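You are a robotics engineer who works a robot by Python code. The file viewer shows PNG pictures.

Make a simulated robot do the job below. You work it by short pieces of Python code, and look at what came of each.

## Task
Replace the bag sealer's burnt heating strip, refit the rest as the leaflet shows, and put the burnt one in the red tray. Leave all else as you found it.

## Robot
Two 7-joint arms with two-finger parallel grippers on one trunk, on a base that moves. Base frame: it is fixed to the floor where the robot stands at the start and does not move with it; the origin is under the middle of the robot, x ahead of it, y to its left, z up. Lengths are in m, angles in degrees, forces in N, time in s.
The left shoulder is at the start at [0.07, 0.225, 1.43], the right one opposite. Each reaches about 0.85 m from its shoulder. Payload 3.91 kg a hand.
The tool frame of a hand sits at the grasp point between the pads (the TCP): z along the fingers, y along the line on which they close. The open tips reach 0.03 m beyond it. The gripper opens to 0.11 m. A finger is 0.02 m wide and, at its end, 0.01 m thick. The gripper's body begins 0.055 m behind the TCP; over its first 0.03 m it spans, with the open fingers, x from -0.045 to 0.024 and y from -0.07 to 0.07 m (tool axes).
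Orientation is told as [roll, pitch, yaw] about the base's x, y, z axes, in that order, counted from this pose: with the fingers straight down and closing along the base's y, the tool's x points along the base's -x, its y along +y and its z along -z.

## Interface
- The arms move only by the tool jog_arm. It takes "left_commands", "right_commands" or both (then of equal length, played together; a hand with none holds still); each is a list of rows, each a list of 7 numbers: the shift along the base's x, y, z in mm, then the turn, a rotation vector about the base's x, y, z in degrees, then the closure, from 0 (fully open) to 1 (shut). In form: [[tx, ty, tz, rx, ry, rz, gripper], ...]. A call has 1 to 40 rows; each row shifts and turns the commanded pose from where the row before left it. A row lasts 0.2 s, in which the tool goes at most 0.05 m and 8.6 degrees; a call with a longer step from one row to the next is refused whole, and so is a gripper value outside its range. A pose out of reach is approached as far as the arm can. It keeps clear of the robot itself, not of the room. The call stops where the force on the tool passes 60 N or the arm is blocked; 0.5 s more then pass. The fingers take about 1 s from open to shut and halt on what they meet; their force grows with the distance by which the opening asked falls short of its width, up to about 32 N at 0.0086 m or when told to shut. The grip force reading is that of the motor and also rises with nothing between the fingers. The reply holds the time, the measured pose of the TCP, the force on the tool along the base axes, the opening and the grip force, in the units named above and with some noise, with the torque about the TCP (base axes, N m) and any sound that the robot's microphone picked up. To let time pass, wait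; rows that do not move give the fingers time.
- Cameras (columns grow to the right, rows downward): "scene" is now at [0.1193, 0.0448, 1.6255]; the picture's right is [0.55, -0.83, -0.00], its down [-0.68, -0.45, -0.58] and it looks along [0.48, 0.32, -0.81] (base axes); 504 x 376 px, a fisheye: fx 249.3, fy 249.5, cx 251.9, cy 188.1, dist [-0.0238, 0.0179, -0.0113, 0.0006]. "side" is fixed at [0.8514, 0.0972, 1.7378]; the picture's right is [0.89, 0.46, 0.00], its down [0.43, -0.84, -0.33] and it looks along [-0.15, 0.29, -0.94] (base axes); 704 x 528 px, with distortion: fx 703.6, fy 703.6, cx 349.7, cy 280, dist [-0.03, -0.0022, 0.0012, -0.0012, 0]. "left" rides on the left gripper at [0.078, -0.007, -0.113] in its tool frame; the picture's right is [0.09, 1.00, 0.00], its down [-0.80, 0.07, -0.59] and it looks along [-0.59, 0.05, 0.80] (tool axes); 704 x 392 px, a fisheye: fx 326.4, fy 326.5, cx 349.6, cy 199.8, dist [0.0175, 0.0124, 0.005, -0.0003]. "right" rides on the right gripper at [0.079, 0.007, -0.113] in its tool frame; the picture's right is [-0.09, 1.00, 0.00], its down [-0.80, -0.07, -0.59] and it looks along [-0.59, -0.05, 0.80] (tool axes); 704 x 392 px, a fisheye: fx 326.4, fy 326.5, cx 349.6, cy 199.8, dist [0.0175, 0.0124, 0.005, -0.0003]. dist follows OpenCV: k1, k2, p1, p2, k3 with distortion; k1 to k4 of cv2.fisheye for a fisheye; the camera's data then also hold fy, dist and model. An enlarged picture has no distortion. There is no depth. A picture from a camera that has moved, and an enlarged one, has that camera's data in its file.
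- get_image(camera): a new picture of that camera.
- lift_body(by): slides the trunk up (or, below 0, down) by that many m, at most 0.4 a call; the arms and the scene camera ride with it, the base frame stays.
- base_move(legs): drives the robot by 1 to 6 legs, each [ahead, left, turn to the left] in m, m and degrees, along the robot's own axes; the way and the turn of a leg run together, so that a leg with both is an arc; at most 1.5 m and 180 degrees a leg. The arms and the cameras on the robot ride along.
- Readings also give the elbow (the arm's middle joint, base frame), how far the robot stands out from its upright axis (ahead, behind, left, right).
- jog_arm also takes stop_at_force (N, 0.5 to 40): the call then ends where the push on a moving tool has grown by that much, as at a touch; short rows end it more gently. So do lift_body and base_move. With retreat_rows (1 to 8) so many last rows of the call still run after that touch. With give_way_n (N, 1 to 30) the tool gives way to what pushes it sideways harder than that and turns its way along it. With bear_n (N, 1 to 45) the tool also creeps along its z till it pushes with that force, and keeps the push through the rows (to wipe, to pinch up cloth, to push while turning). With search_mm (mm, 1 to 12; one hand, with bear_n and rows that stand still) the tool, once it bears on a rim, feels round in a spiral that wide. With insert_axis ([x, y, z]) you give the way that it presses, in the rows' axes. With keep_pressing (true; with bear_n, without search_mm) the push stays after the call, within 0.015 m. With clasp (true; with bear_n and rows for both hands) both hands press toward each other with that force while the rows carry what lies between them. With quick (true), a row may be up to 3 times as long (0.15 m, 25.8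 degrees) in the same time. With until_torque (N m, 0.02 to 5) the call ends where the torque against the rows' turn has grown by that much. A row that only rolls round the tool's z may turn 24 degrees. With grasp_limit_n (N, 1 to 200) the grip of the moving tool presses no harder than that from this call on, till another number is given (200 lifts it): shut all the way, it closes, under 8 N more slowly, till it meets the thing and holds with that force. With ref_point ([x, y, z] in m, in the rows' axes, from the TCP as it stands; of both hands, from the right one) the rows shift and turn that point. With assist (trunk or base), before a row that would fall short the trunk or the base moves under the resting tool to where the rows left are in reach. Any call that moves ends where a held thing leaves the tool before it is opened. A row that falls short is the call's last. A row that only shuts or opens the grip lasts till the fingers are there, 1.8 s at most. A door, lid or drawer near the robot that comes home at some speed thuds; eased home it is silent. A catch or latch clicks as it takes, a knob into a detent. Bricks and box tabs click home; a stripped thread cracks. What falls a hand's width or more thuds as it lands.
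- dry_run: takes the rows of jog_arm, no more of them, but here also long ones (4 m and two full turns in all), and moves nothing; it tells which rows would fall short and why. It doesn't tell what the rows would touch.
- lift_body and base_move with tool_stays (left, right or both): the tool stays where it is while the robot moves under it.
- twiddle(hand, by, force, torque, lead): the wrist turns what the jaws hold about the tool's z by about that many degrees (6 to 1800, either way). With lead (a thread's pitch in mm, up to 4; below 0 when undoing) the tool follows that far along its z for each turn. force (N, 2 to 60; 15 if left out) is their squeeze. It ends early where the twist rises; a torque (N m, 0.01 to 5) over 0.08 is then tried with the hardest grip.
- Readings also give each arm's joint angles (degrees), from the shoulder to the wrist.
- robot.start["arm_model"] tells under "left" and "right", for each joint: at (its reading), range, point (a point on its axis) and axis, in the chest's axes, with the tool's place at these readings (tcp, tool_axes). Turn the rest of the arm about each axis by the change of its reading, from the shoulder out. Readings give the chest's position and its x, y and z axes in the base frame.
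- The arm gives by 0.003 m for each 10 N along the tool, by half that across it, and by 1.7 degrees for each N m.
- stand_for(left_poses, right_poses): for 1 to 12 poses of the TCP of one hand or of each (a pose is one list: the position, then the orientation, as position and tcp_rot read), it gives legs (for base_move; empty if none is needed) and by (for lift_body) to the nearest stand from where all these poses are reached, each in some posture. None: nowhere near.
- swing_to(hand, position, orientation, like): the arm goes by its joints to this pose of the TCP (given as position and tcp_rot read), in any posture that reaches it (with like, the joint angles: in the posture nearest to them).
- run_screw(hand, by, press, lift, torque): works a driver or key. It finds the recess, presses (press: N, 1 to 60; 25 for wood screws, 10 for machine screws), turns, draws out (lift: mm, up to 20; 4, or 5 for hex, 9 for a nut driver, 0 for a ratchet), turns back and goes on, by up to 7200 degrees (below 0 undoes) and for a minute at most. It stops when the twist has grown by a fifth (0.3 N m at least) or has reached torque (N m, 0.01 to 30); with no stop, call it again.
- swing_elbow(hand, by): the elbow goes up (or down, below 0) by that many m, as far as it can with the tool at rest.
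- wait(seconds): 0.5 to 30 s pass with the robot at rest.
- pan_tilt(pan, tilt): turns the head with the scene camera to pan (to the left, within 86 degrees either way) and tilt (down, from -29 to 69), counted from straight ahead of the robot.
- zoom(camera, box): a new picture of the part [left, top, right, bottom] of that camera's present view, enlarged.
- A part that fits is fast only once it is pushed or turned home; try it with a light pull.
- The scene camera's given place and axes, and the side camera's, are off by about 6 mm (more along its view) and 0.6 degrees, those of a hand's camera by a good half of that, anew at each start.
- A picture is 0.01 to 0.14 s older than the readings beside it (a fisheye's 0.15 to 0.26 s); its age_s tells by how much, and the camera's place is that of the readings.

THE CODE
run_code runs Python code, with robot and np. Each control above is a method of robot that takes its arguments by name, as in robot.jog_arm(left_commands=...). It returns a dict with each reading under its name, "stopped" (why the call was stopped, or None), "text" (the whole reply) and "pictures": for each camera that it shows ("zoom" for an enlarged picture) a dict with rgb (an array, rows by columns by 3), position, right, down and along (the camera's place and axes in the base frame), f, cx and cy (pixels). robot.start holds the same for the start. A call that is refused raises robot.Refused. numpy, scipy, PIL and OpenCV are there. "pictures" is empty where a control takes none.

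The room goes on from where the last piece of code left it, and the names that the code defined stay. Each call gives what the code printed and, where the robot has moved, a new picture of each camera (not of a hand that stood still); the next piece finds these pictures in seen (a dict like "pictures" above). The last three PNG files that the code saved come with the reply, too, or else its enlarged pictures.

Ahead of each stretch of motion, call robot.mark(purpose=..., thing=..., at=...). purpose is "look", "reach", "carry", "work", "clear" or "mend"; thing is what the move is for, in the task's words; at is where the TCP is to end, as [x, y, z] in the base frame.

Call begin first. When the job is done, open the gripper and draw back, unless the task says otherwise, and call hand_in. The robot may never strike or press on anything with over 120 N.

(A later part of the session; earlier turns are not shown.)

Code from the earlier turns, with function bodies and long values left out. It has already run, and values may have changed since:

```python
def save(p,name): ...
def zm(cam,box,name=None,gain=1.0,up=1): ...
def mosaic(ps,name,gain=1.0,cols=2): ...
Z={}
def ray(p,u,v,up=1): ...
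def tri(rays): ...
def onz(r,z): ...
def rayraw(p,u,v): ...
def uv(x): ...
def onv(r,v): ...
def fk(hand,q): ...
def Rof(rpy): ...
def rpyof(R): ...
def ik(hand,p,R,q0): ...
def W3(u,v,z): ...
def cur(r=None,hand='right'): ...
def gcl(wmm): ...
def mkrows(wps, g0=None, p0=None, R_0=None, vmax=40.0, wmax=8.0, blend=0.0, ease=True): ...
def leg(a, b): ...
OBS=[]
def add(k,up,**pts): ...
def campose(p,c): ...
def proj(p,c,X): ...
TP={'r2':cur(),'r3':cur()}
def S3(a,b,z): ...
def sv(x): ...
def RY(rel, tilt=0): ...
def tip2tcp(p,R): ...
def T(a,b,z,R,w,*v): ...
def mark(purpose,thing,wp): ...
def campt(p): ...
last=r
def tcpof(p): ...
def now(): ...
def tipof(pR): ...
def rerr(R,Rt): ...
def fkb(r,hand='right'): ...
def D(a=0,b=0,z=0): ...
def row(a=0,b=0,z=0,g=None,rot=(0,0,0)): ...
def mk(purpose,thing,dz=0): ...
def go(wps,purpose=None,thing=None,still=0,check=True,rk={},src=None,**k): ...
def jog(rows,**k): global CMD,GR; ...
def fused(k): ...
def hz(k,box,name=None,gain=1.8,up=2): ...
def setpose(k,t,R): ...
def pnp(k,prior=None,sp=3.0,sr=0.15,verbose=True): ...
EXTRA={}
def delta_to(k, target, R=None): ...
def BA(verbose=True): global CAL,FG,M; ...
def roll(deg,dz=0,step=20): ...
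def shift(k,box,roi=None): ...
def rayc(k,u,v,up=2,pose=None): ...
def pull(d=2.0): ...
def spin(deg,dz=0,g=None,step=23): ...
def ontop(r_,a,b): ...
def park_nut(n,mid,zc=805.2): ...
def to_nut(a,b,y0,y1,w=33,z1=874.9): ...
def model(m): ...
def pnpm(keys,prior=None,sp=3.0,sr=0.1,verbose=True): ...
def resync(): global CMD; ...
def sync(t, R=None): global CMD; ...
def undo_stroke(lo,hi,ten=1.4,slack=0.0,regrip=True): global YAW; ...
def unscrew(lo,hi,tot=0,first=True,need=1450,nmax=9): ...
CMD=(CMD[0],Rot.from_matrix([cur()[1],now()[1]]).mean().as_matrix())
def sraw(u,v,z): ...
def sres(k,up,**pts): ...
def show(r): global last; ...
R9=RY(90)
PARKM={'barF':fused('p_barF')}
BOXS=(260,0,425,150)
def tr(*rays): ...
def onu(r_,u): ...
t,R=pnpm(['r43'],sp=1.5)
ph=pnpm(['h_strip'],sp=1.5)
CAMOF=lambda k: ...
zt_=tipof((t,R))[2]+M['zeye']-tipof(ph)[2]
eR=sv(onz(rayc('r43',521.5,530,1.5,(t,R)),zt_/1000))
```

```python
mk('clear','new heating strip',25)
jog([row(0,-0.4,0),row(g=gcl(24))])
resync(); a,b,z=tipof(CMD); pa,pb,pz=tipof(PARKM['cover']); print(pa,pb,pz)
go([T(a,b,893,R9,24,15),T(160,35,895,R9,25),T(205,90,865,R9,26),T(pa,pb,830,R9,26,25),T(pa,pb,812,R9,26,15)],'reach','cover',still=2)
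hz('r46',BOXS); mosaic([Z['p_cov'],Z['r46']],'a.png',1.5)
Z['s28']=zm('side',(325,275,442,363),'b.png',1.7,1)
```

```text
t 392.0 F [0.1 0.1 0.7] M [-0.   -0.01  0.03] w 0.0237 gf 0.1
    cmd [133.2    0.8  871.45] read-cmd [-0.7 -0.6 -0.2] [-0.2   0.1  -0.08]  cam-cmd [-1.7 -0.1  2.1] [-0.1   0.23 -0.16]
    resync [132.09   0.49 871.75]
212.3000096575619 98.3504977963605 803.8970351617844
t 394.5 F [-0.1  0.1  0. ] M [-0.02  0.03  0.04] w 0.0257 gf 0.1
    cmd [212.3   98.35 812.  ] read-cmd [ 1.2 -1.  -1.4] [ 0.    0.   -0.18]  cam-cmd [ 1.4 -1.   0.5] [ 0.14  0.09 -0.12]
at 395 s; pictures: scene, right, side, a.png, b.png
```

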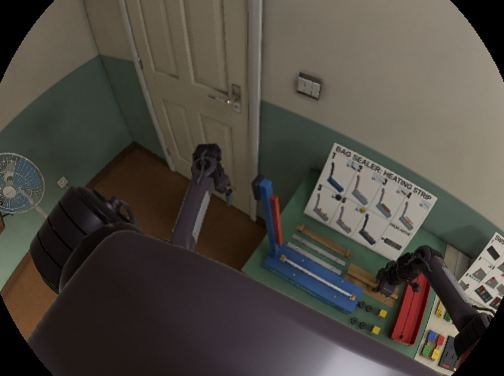

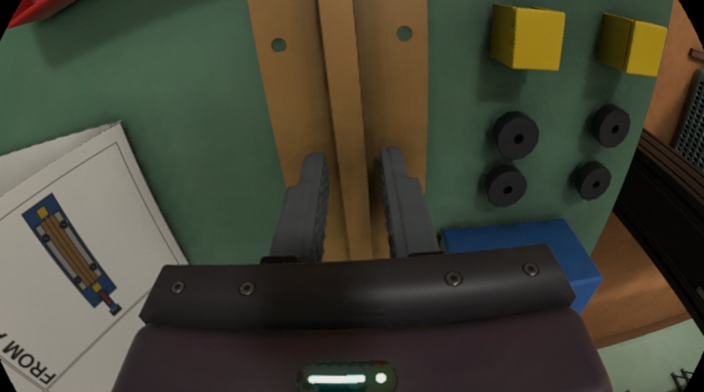

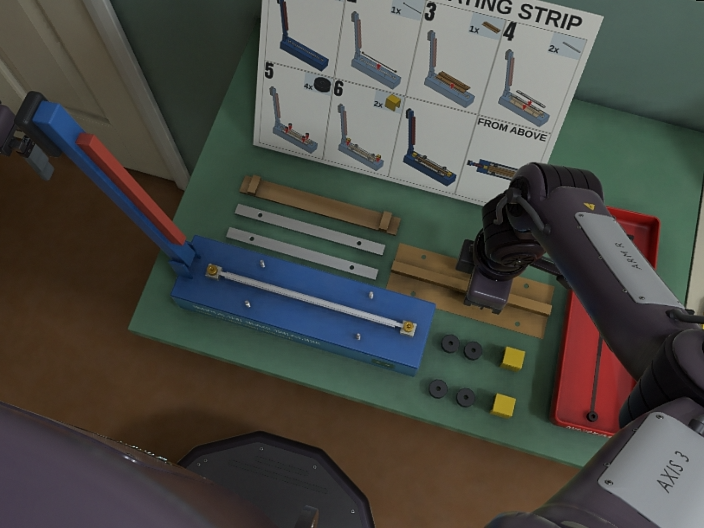

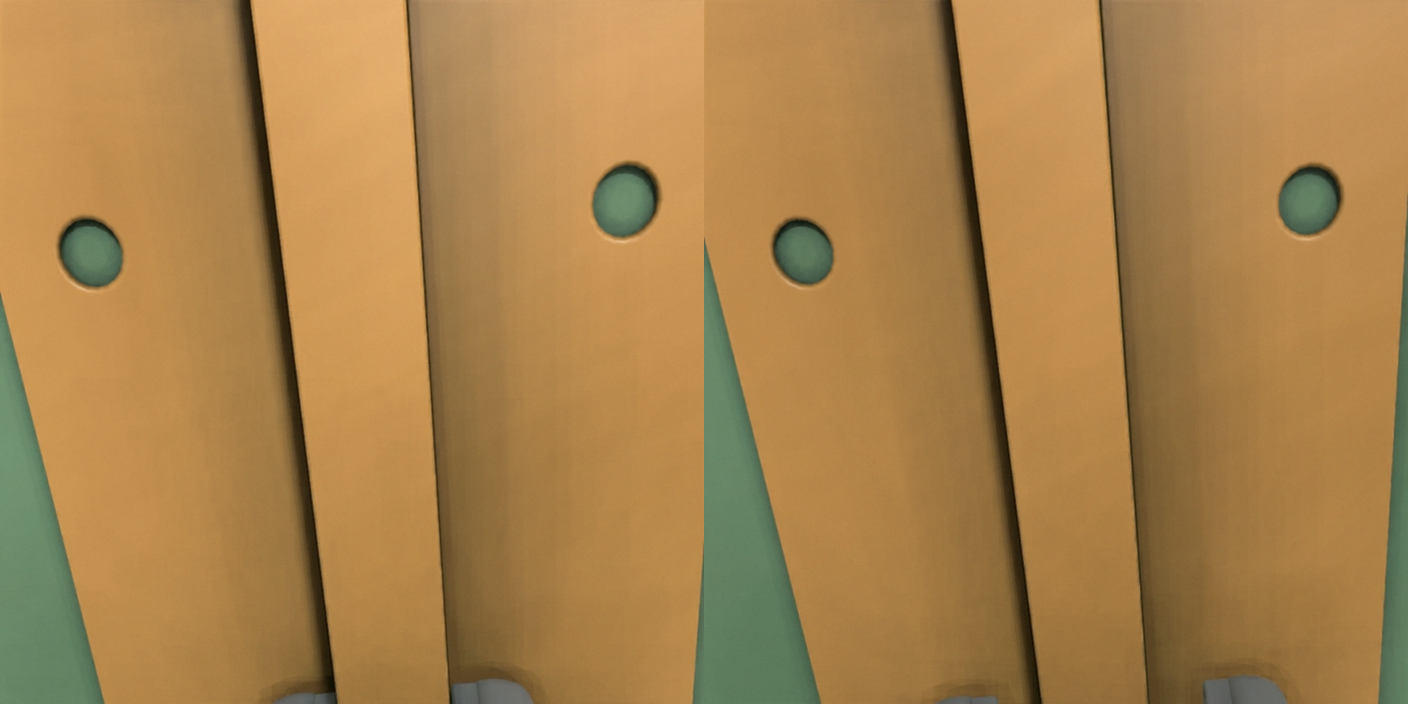

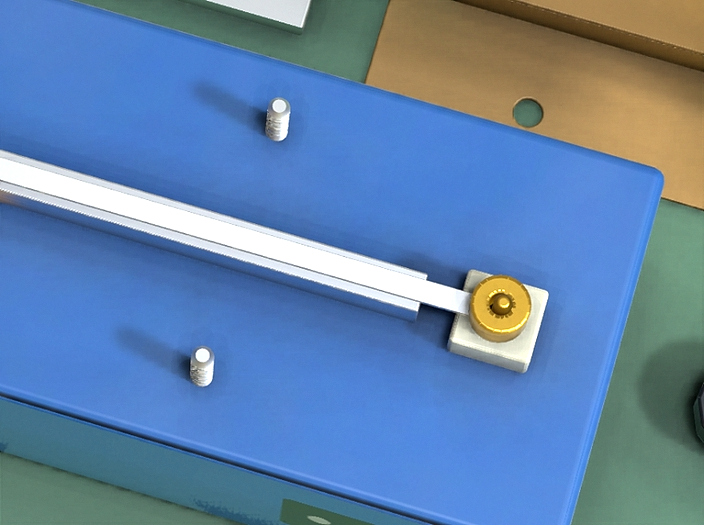

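```python
def relshift(kr,pr,kn,pn,zs,up=1):
    # points seen in the reference picture at heights zs; how far must the hand go to see them so again
    tr_,Rr_=TP[kr]; X=[onz(rayc(kr,a,b,up),z/1000) for (a,b),z in zip(pr,zs)]
    for i,x in enumerate(X): EXTRA[f'_{i}']=x
    OBS[:]=[o for o in OBS if o[0]!=kn]
    add(kn,up,**{f'_{i}':p for i,p in enumerate(pn)})
    t,R=pnpm([kn],sp=4.0,verbose=False); OBS[:]=[o for o in OBS if o[0]!=kn]
    d=tipof((tr_,Rr_))-tipof((t,R)); print('shift',d.round(2),'rot',rerr(Rr_,R).round(2)); return d
d=relshift('p_cov',[(91,253),(625,201)],'r46',[(99,252),(606,201)],[802,802])
mk('reach','cover',d[2])
jog([row(d[0],d[1],d[2]*.6,gcl(22)),row(0,0,d[2]*.4),row(g=1.0),row(g=1.0)],grasp_limit_n=25)
assert 0.011<last['right_grip_width']<0.016
resync(); a,b,z=tipof(CMD)
go([T(a,b,830,R9,0,12),T(a-4,b-2,880,R9,0,25),T(170,78,899,R9,0,30),T(32,10,899,R9,0,40),T(13,0,895,R9,0,20),T(12,0,887,R9,0,8)],'carry','cover',still=3)
hz('r47',BOXS,'a.png',up=1.5,gain=1.5)
Z['s29']=zm('side',(180,235,297,323),'b.png',1.7,1.5)
```

```text
shift [-0.96  0.69 -7.76] rot [ 0.05 -0.05  0.19]
t 397.1 F [0.1 0.1 0.3] M [ 0.02 -0.    0.01] w 0.0131 gf 20.7
    cmd [211.34  99.04 804.24] read-cmd [ 2.  -0.8 -0.3] [-0.1   0.2  -0.08]  cam-cmd [ 1.4 -0.4  0.9] [-0.04  0.24 -0.05]
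    resync [213.17  98.5  803.92]
t 400.4 F [-0.  -0.  -0.4] M [-0.02 -0.01 -0.01] w 0.0131 gf 20.9
    cmd [ 12.  -0. 887.] read-cmd [-1.4  0.2 -0.4] [ 0.    0.2  -0.08]  cam-cmd [-2.   0.4  0.3] [ 0.02  0.15 -0.02]
at 400 s; pictures: scene, right, side, a.png, b.png
```

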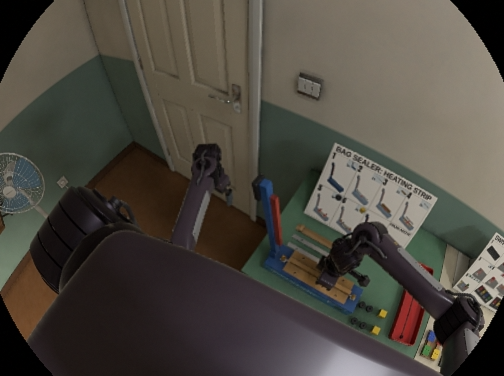

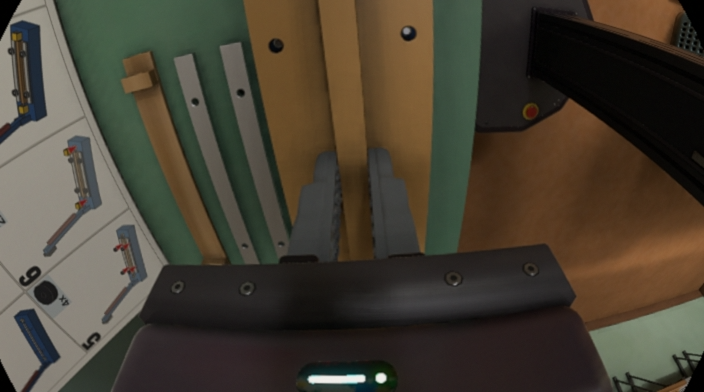

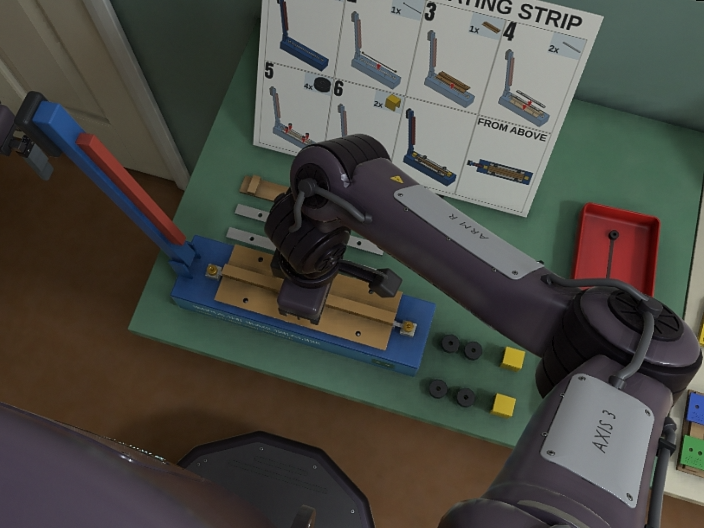

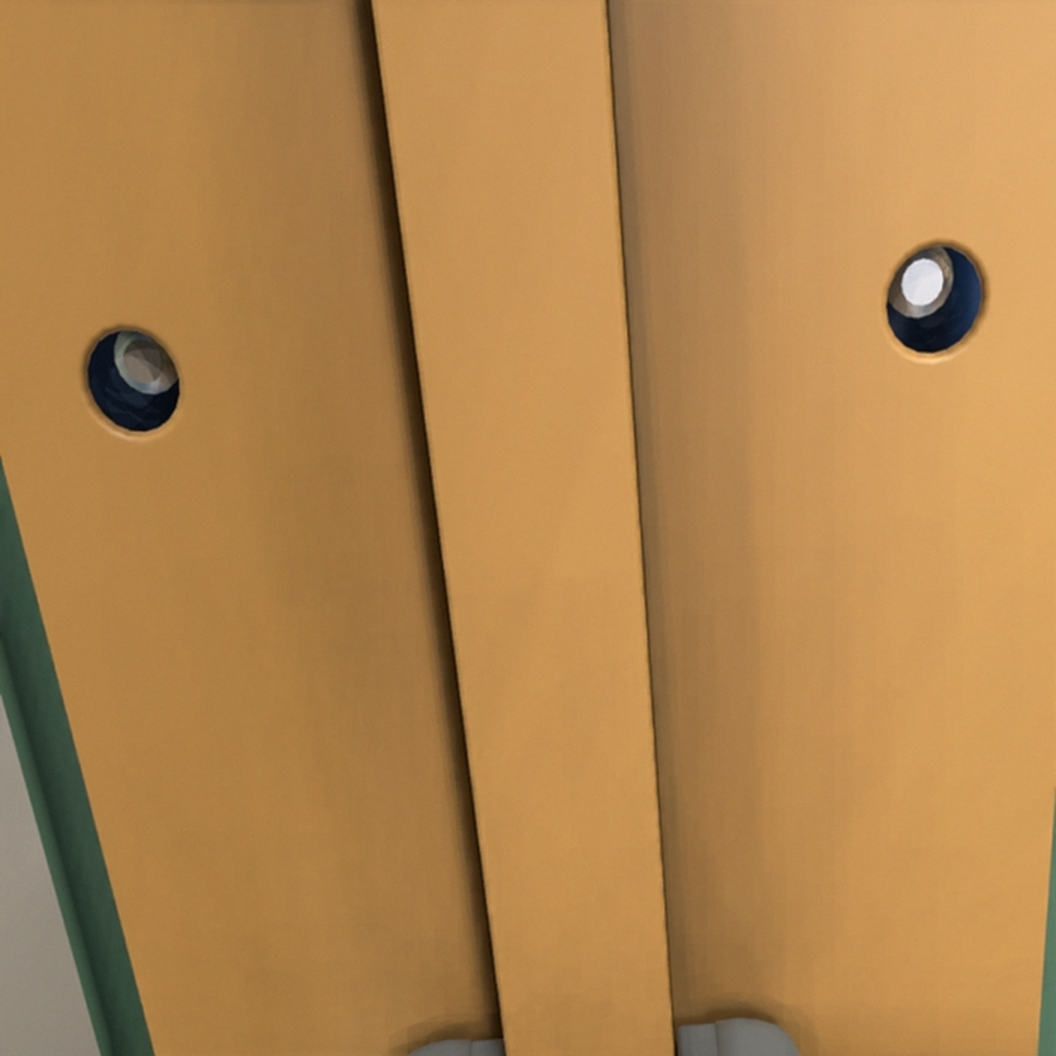

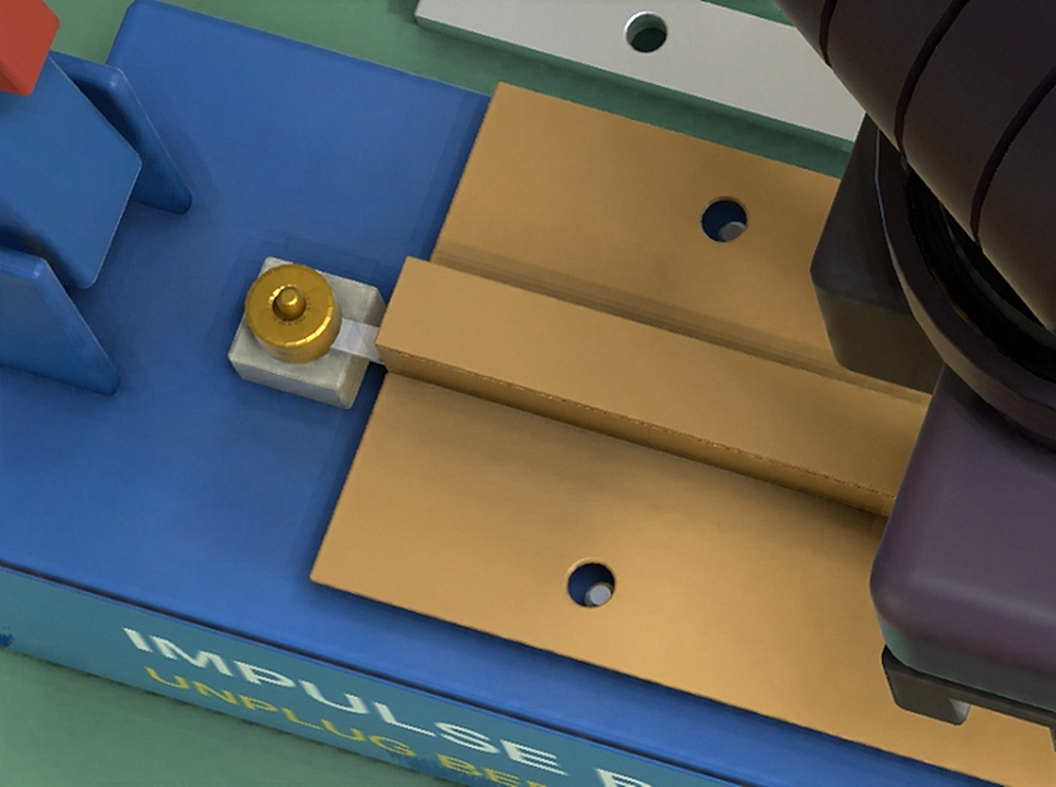

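```python
add('r47',1.5,studFR=(145,363),studNR=(922,283))
t,R=pnpm(['r47'],sp=1.5)
zc=tipof((t,R))[2]-2.6
h=[sv(onz(rayc('r47',a,b,1.5,(t,R)),zc/1000)) for a,b in [(133,381),(935,301)]]
h+=[sv(onz(rayc('s29',a,b,1.5),zc/1000)) for a,b in [(725,220),(591,584)]]
nom=np.array([[1,1],[1,-1],[-1,1],[-1,-1]])*[M['du'],M['dv']]
e=np.array(h)[:,:2]-nom; print(zc,e.round(2))
```

```text
['r47'] pnp tip [ 10.76  -0.16 885.99] vs prior [ 0.46 -0.47 -0.57] [-0.    0.   -0.02] rms 0.06
883.3867988728023 [[-0.52  0.07]
 [-0.52 -0.23]
 [-0.57  0.17]
 [-0.67  0.11]]
at 400 s; pictures: none, as the robot has not moved
```

```python
mk('carry','cover',-22)
jog([row(0.55,0,-1),row(z=-2),row(z=-2),row(z=-3),row(z=-3),row(z=-3),row(z=-2),row(z=-2)]+[row(z=-1)]*7,stop_at_force=5)
hz('r48',BOXS); mosaic([Z['h_cov'],Z['r48']],'a.png',1.5)
Z['s30']=zm('side',(180,235,297,323),'b.png',1.7,1.5)
```

```text
t 402.5 F [-0.5  0.2  0. ] M [-0.03  0.02 -0.01] w 0.0131 gf 20.3
    stopped in row 8 (right hand): the force on the tool changed by as much as was asked; the commanded pose now lies on the row's line, as far along as the tool got
    on path [ 12.55  -0.   873.45]
    cmd [ 12.55  -0.   873.45] read-cmd [-1.8 -0.9 -0. ] [ 0.    0.2  -0.08]  cam-cmd [-1.4 -0.7  1.7] [-0.    0.11 -0.11]
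at 402 s; pictures: scene, right, side, a.png, b.png
```

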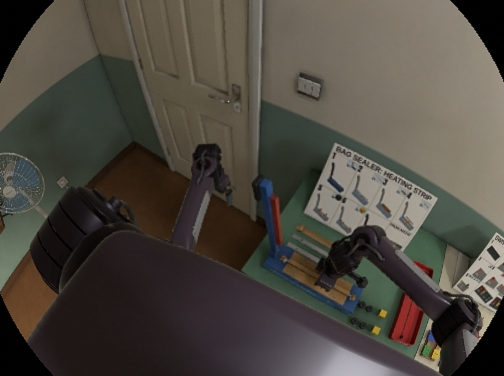

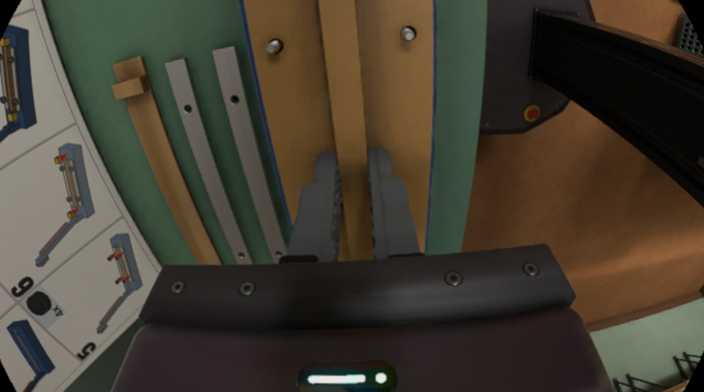

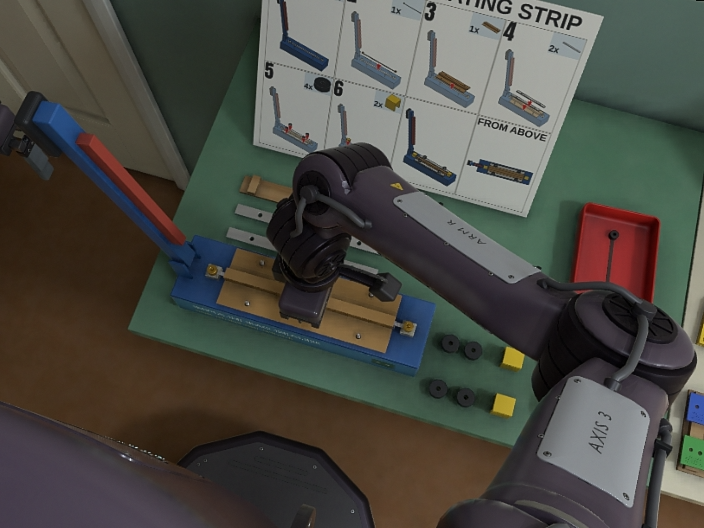

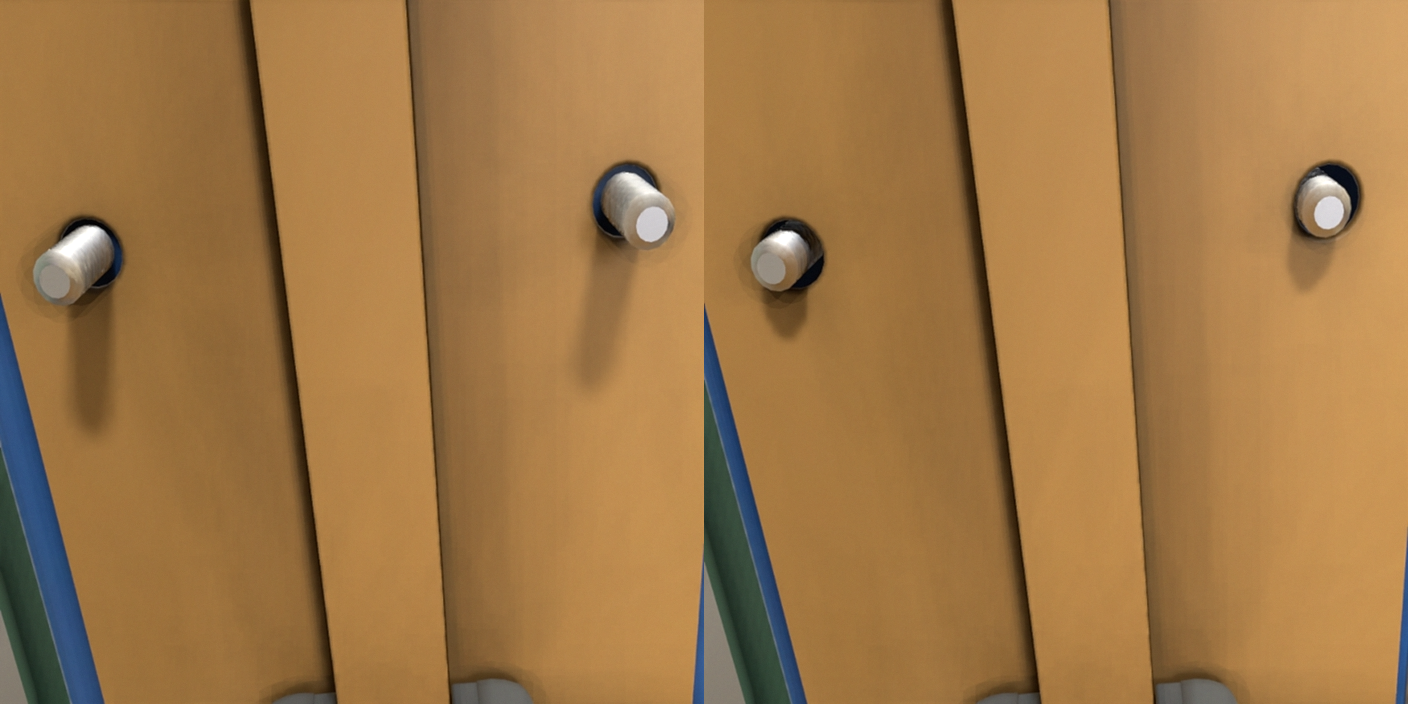

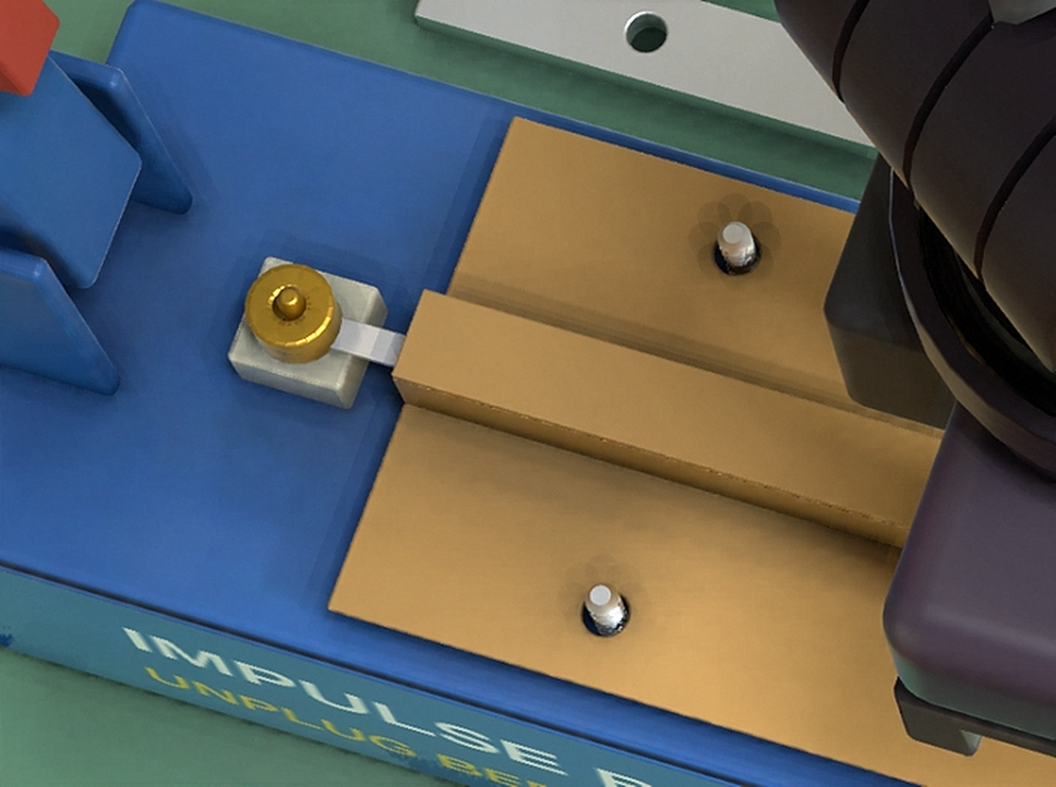

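```python
add('r48',1,studFR=(67,268),studNR=(624,213))
t,R=pnpm(['r48'],sp=1.5)
zc=tipof((t,R))[2]-2.6
h=[sv(onz(rayc('r48',a,b,1,(t,R)),zc/1000)) for a,b in [(133/1.5,381/1.5),(935/1.5,301/1.5)]]
h+=[sv(onz(rayc('s30',a,b,1.5),zc/1000)) for a,b in [(737,252),(606,613)]]
e=np.array(h)[:,:2]-nom; print(zc,e.round(2))
print([ (sv(onz(rayc('s30',a,b,1.5),z/1000))).round(2) for a,b,z in [(329,607,zc),(516,117,zc),(392,374,zc+11.9),(424,290,zc+11.9)]])
print([ (sv(onz(rayc('s21',a,b,1.5),0.8696))).round(2) for a,b in [(403,379),(422,329),(1055,571),(1055,510)]],[ (sv(onz(rayc('s22',a,b,1.5),0.8696))).round(2) for a,b in [(627,465),(642,410)]])
```

```text
['r48'] pnp tip [ 11.36  -0.97 873.71] vs prior [ 0.39 -0.2  -0.17] [0.   0.   0.01] rms 0.02
871.106678504311 [[ 0.07 -0.77]
 [ 0.05 -1.09]
 [-0.15 -0.22]
 [-0.05 -0.38]]
[array([-114.01,  -40.19,  871.11]), array([-113.87,   39.51,  871.11]), array([-114.22,   -7.16,  883.01]), array([-114.22,    6.36,  883.01])]
[array([-116.2 ,   -3.77,  869.6 ]), array([-116.2 ,    4.38,  869.6 ]), array([-15.05,  -4.07, 869.6 ]), array([-17.96,   4.79, 869.6 ])] [array([116.2 ,  -3.88, 869.6 ]), array([116.05,   4.62, 869.6 ])]
at 402 s; pictures: none, as the robot has not moved
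```

```python
mk('carry','cover',-9)
jog([row(0,0.75,0.5,rot=(0,0,0.2)),row(),row(z=-1),row(z=-1),row(z=-1.5),row(z=-1.5),row(z=-1.5)]+[row(z=-1)]*6,stop_at_force=5)
hz('r49',BOXS); mosaic([Z['h_cov'],Z['r49']],'a.png',1.5)
Z['s31']=zm('side',(180,235,297,323),'b.png',1.7,1)
```

```text
t 405.6 F [-0.2  0.1 -0.3] M [0.03 0.01 0.01] w 0.0131 gf 21.2
    stopped in row 13 (right hand): the force on the tool changed by as much as was asked; the commanded pose now lies on the row's line, as far along as the tool got
    on path [ 12.55   0.75 863.9 ]
    cmd [ 12.55   0.75 863.9 ] read-cmd [-2.1 -0.4  0.3] [-0.    0.2  -0.28]  cam-cmd [-2.8 -0.5  1.4] [-0.02  0.17 -0.19]
at 406 s; pictures: scene, right, side, a.png, b.png
```

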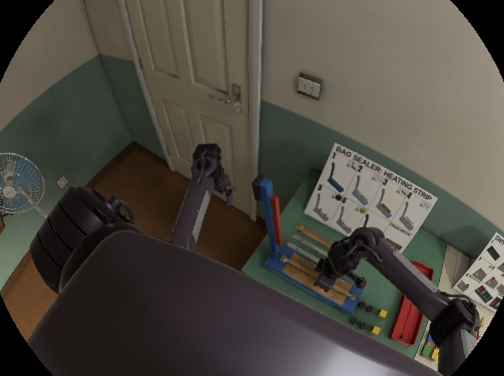

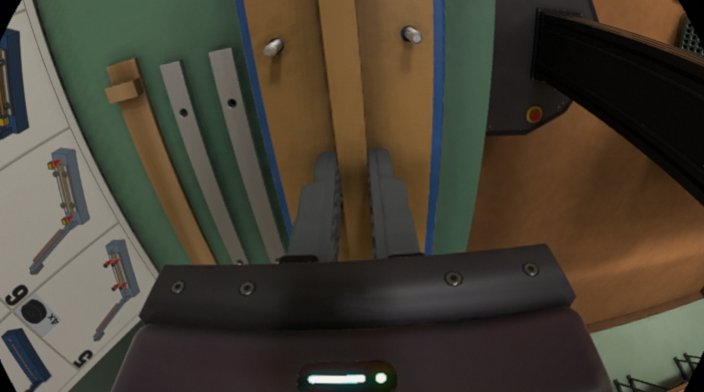

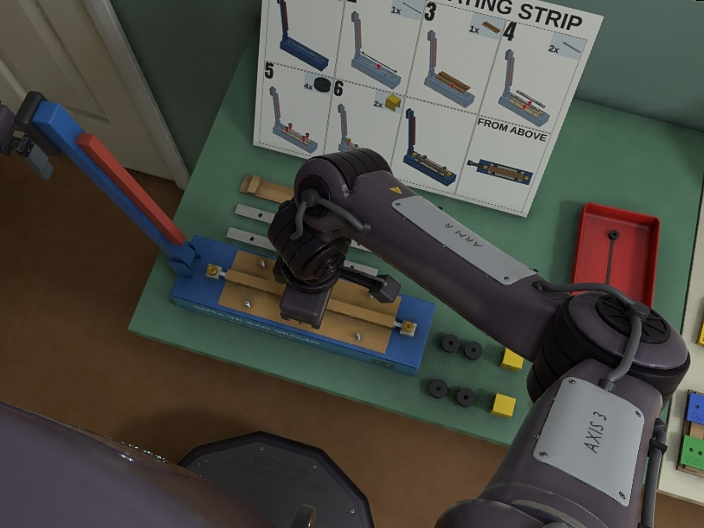

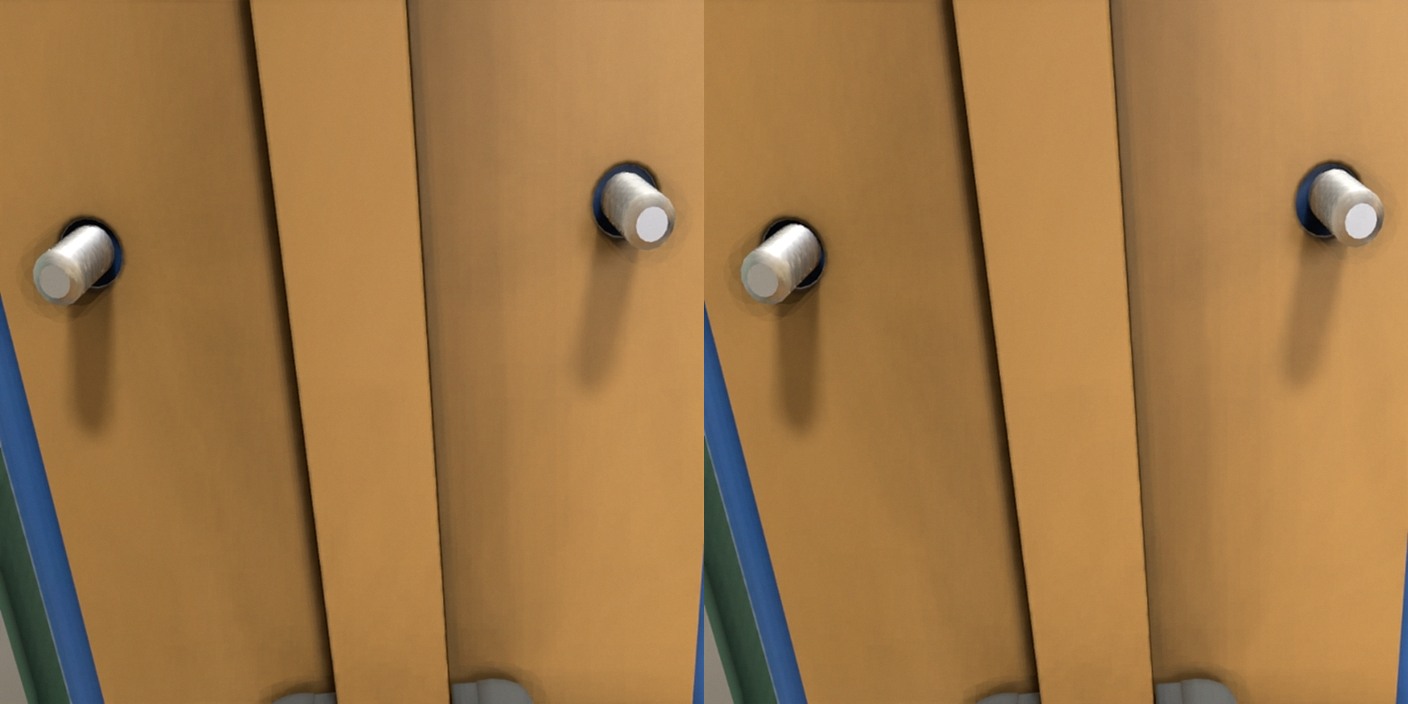

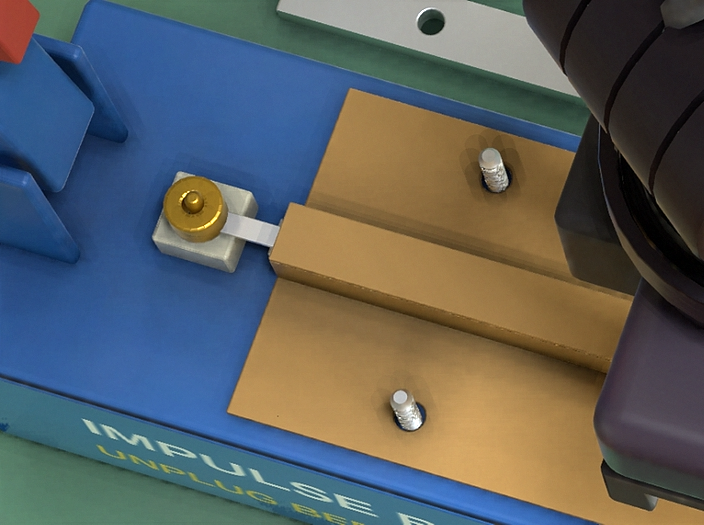

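```python
mk('carry','cover')
jog([row(0.1,-0.4,0,rot=(0,0,0.08)),row(),row(g=gcl(23))])
resync(); a,b,z=tipof(CMD); pa,pb,pz=tipof(PARKM['barN']); print(pa,pb,pz)
BOXB=(250,0,460,210)
go([T(a,b,886,R9,23,15),T(0,25,895,R9,23,30),T(-24,72,885,R9,23,30),T(pa,pb,845,R9,23,30),T(pa,pb,809,R9,23,20)],'reach','clamp bar',still=2)
hz('r50',BOXB); mosaic([Z['p_barN'],Z['r50']],'a.png',1.5)
```

```text
t 406.7 F [-0.2  0.4  0.8] M [0.02 0.03 0.  ] w 0.0232 gf 0.0
    cmd [ 12.65   0.35 863.9 ] read-cmd [-0.6 -0.2  1.6] [-0.2   0.1  -0.36]  cam-cmd [-1.5 -1.3  0.8] [-0.21  0.03 -0.31]
    resync [ 11.61  -0.3  864.51]
-29.864196471048178 78.81560588933881 800.0313184785942
t 409.6 F [-0.2 -0.2 -0.6] M [-0.03 -0.01 -0.01] w 0.0232 gf 0.1
    cmd [-29.86  78.82 809.  ] read-cmd [ 0.4  0.6 -1.1] [-0.1   0.1  -0.08]  cam-cmd [-1.6  0.8 -0.1] [-0.12  0.12 -0.02]
at 410 s; pictures: scene, right, side, a.png
```

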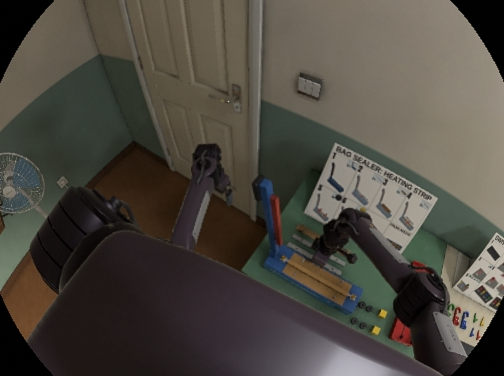

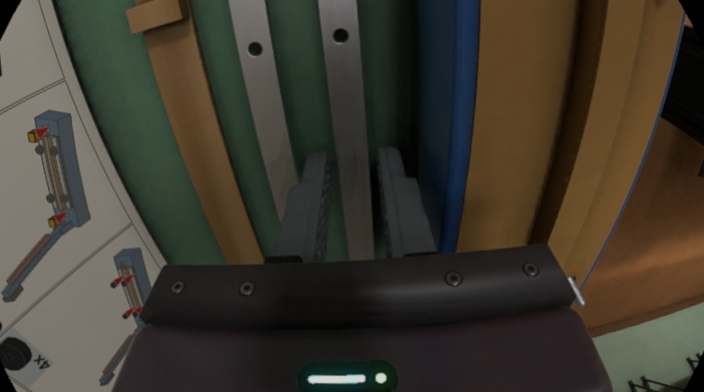

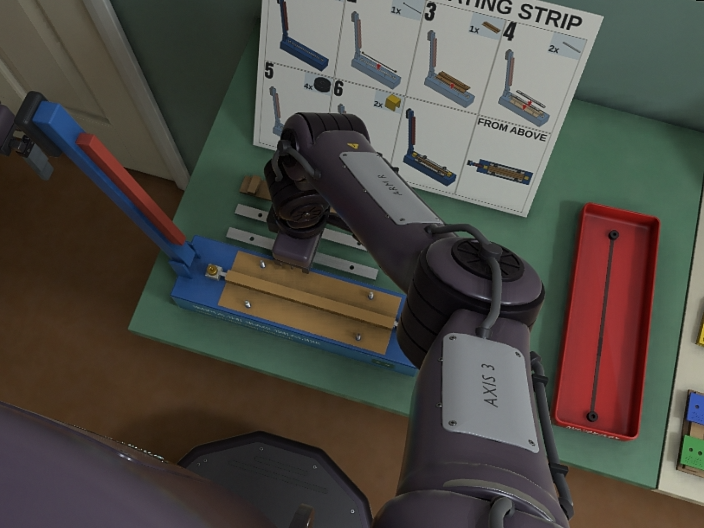

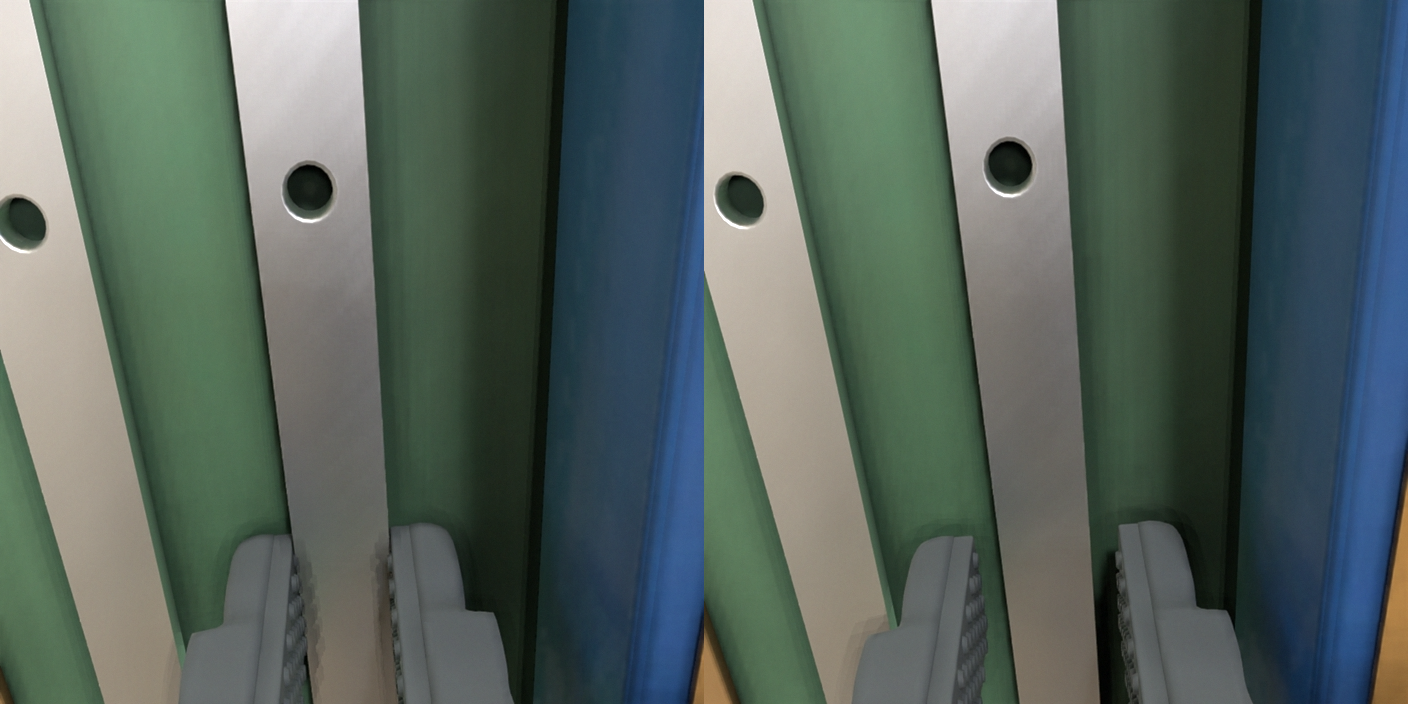

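```python
d=relshift('p_barN',[(309,191),(22,223)],'r50',[(305,167),(35,200)],[806,806]); d[2]+=0.8
mk('reach','clamp bar',d[2])
jog([row(d[0],d[1],d[2]*.55),row(0,0,d[2]*.3),row(0,0,d[2]*.15)],stop_at_force=4)
jog([row(g=1.0),row(g=1.0)],grasp_limit_n=30)
assert 0.013<last['right_grip_width']<0.017
resync(); a,b,z=tipof(CMD)
go([T(a,b,830,R9,0,12),T(a+2,b-2,882,R9,0,25),T(-12,50,897,R9,0,25),T(9,-20,896,R9,0,35),T(12,-29,890,R9,0,15),T(12,-29,883.5,R9,0,8)],'carry','clamp bar',still=3)
hz('r51',(200,0,380,70),'a.png',up=1.5,gain=1.4)
Z['s32']=zm('side',(180,235,297,323),'b.png',1.7,1.5)
```

```text
shift [  1.37   0.51 -10.45] rot [ 0.06 -0.03  0.12]
t 411.0 F [-1.  -0.5  0.7] M [ 0.   -0.03  0.03] w 0.0232 gf 0.0
    stopped in row 3 (right hand): the force on the tool changed by as much as was asked; the commanded pose now lies on the row's line, as far along as the tool got
    on path [-28.49  79.33 800.29]
    cmd [-28.49  79.33 800.29] read-cmd [-0.3  0.5  0.2] [-0.1   0.1  -0.08]  cam-cmd [-1.2  2.2  1.4] [-0.    0.08 -0.11]
t 411.9 F [-0.2  0.1  0.4] M [ 0.02  0.07 -0.01] w 0.0149 gf 31.8
    cmd [-28.49  79.33 800.29] read-cmd [0.2 0.6 0.5] [-0.2  -0.    0.02]  cam-cmd [0.1 1.6 2.5] [-0.21  0.01 -0.01]
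    resync [-28.34  80.52 801.19]
t 414.8 F [-0.2 -0.1 -0.7] M [0. 0. 0.] w 0.0149 gf 31.6
    cmd [ 12.  -29.  883.5] read-cmd [ 0.6 -1.4 -0.5] [ 0.    0.   -0.18]  cam-cmd [-0.3 -0.9  1.2] [-0.02  0.02 -0.14]
at 415 s; pictures: scene, right, side, a.png, b.png
```

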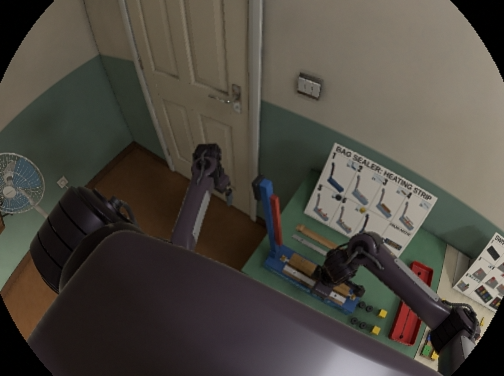

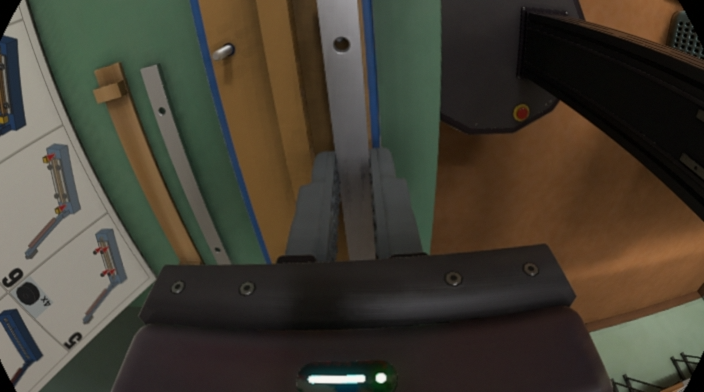

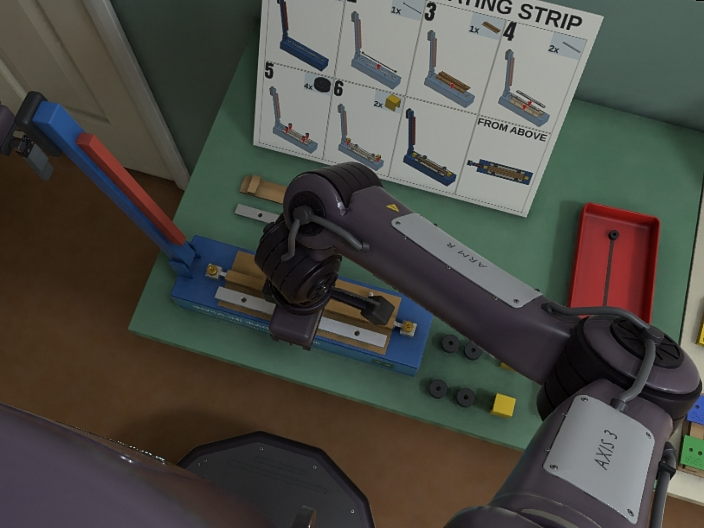

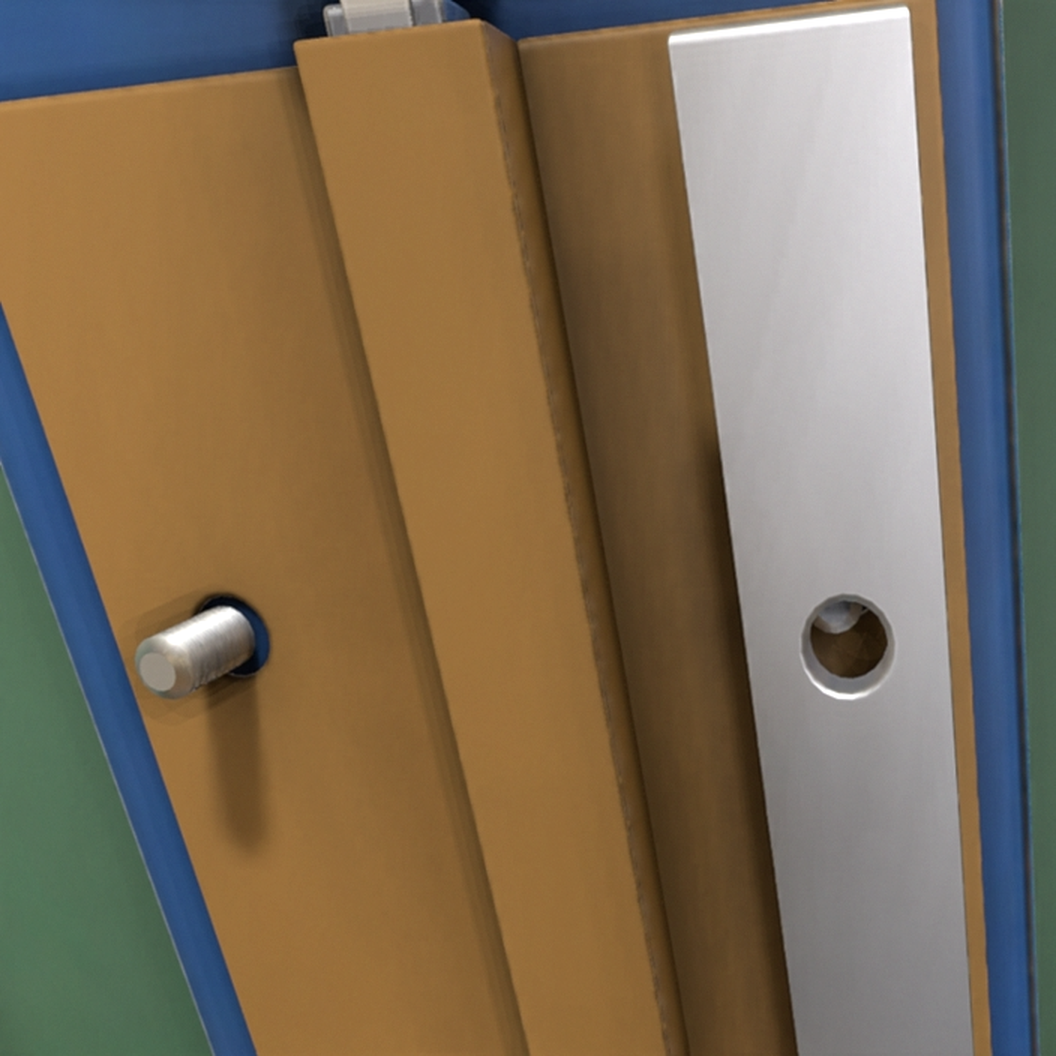

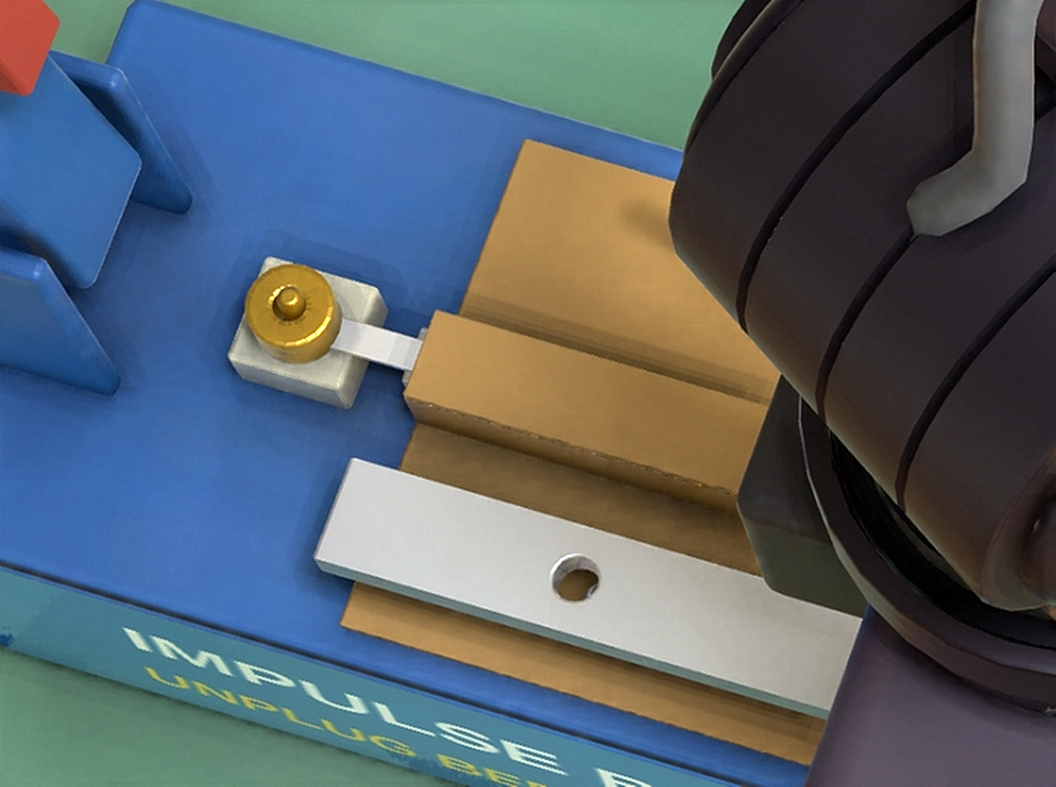

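```python
add('r51',1.5,studFR=(156,671),studNR=(835,611),ridR_F=(294,42),ridR_N=(484,20))
t,R=pnpm(['r51'],sp=1.5)
zc=tipof((t,R))[2]+5.3
h=[sv(onz(rayc('r51',849,646,1.5,(t,R)),zc/1000)),sv(onz(rayc('s32',576,577,1.5),zc/1000))]
e=np.array(h)[:,:2]-np.array([[1,-1],[-1,-1]])*[M['du'],M['dv']]; print(zc,e.round(2))
```

```text
['r51'] pnp tip [ 11.56 -30.07 881.99] vs prior [-0.6   0.09 -1.47] [ 0.01 -0.01  0.23] rms 0.27
887.2890303759076 [[-1.63 -0.93]
 [-2.14 -0.49]]
at 415 s; pictures: none, as the robot has not moved
```

```python
mk('carry','clamp bar',-20)
jog([row(1.85,0.72,0,rot=(0,0,0.12)),row(z=-1),row(z=-1.5),row(z=-2),row(z=-2),row(z=-3),row(z=-3),row(z=-3),row(z=-2)]+[row(z=-1)]*7,stop_at_force=5)
hz('r52',BOXB); mosaic([Z['h_barN'],Z['r52']],'a.png',1.5)
Z['s33']=zm('side',(180,235,297,323),'b.png',1.7,1)
```

```text
t 418.7 F [ 0.8  1.  -1. ] M [ 0.05 -0.03 -0.01] w 0.0149 gf 32.3
    stopped in row 16 (right hand): the force on the tool changed by as much as was asked; the commanded pose now lies on the row's line, as far along as the tool got
    on path [ 13.85 -28.28 860.9 ]
    cmd [ 13.85 -28.28 860.9 ] read-cmd [-0.5  0.1  0.2] [ 0.   0.  -0.3]  cam-cmd [-0.7 -0.5  1.5] [-0.02 -0.03 -0.17]
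at 419 s; pictures: scene, right, side, a.png, b.png
```

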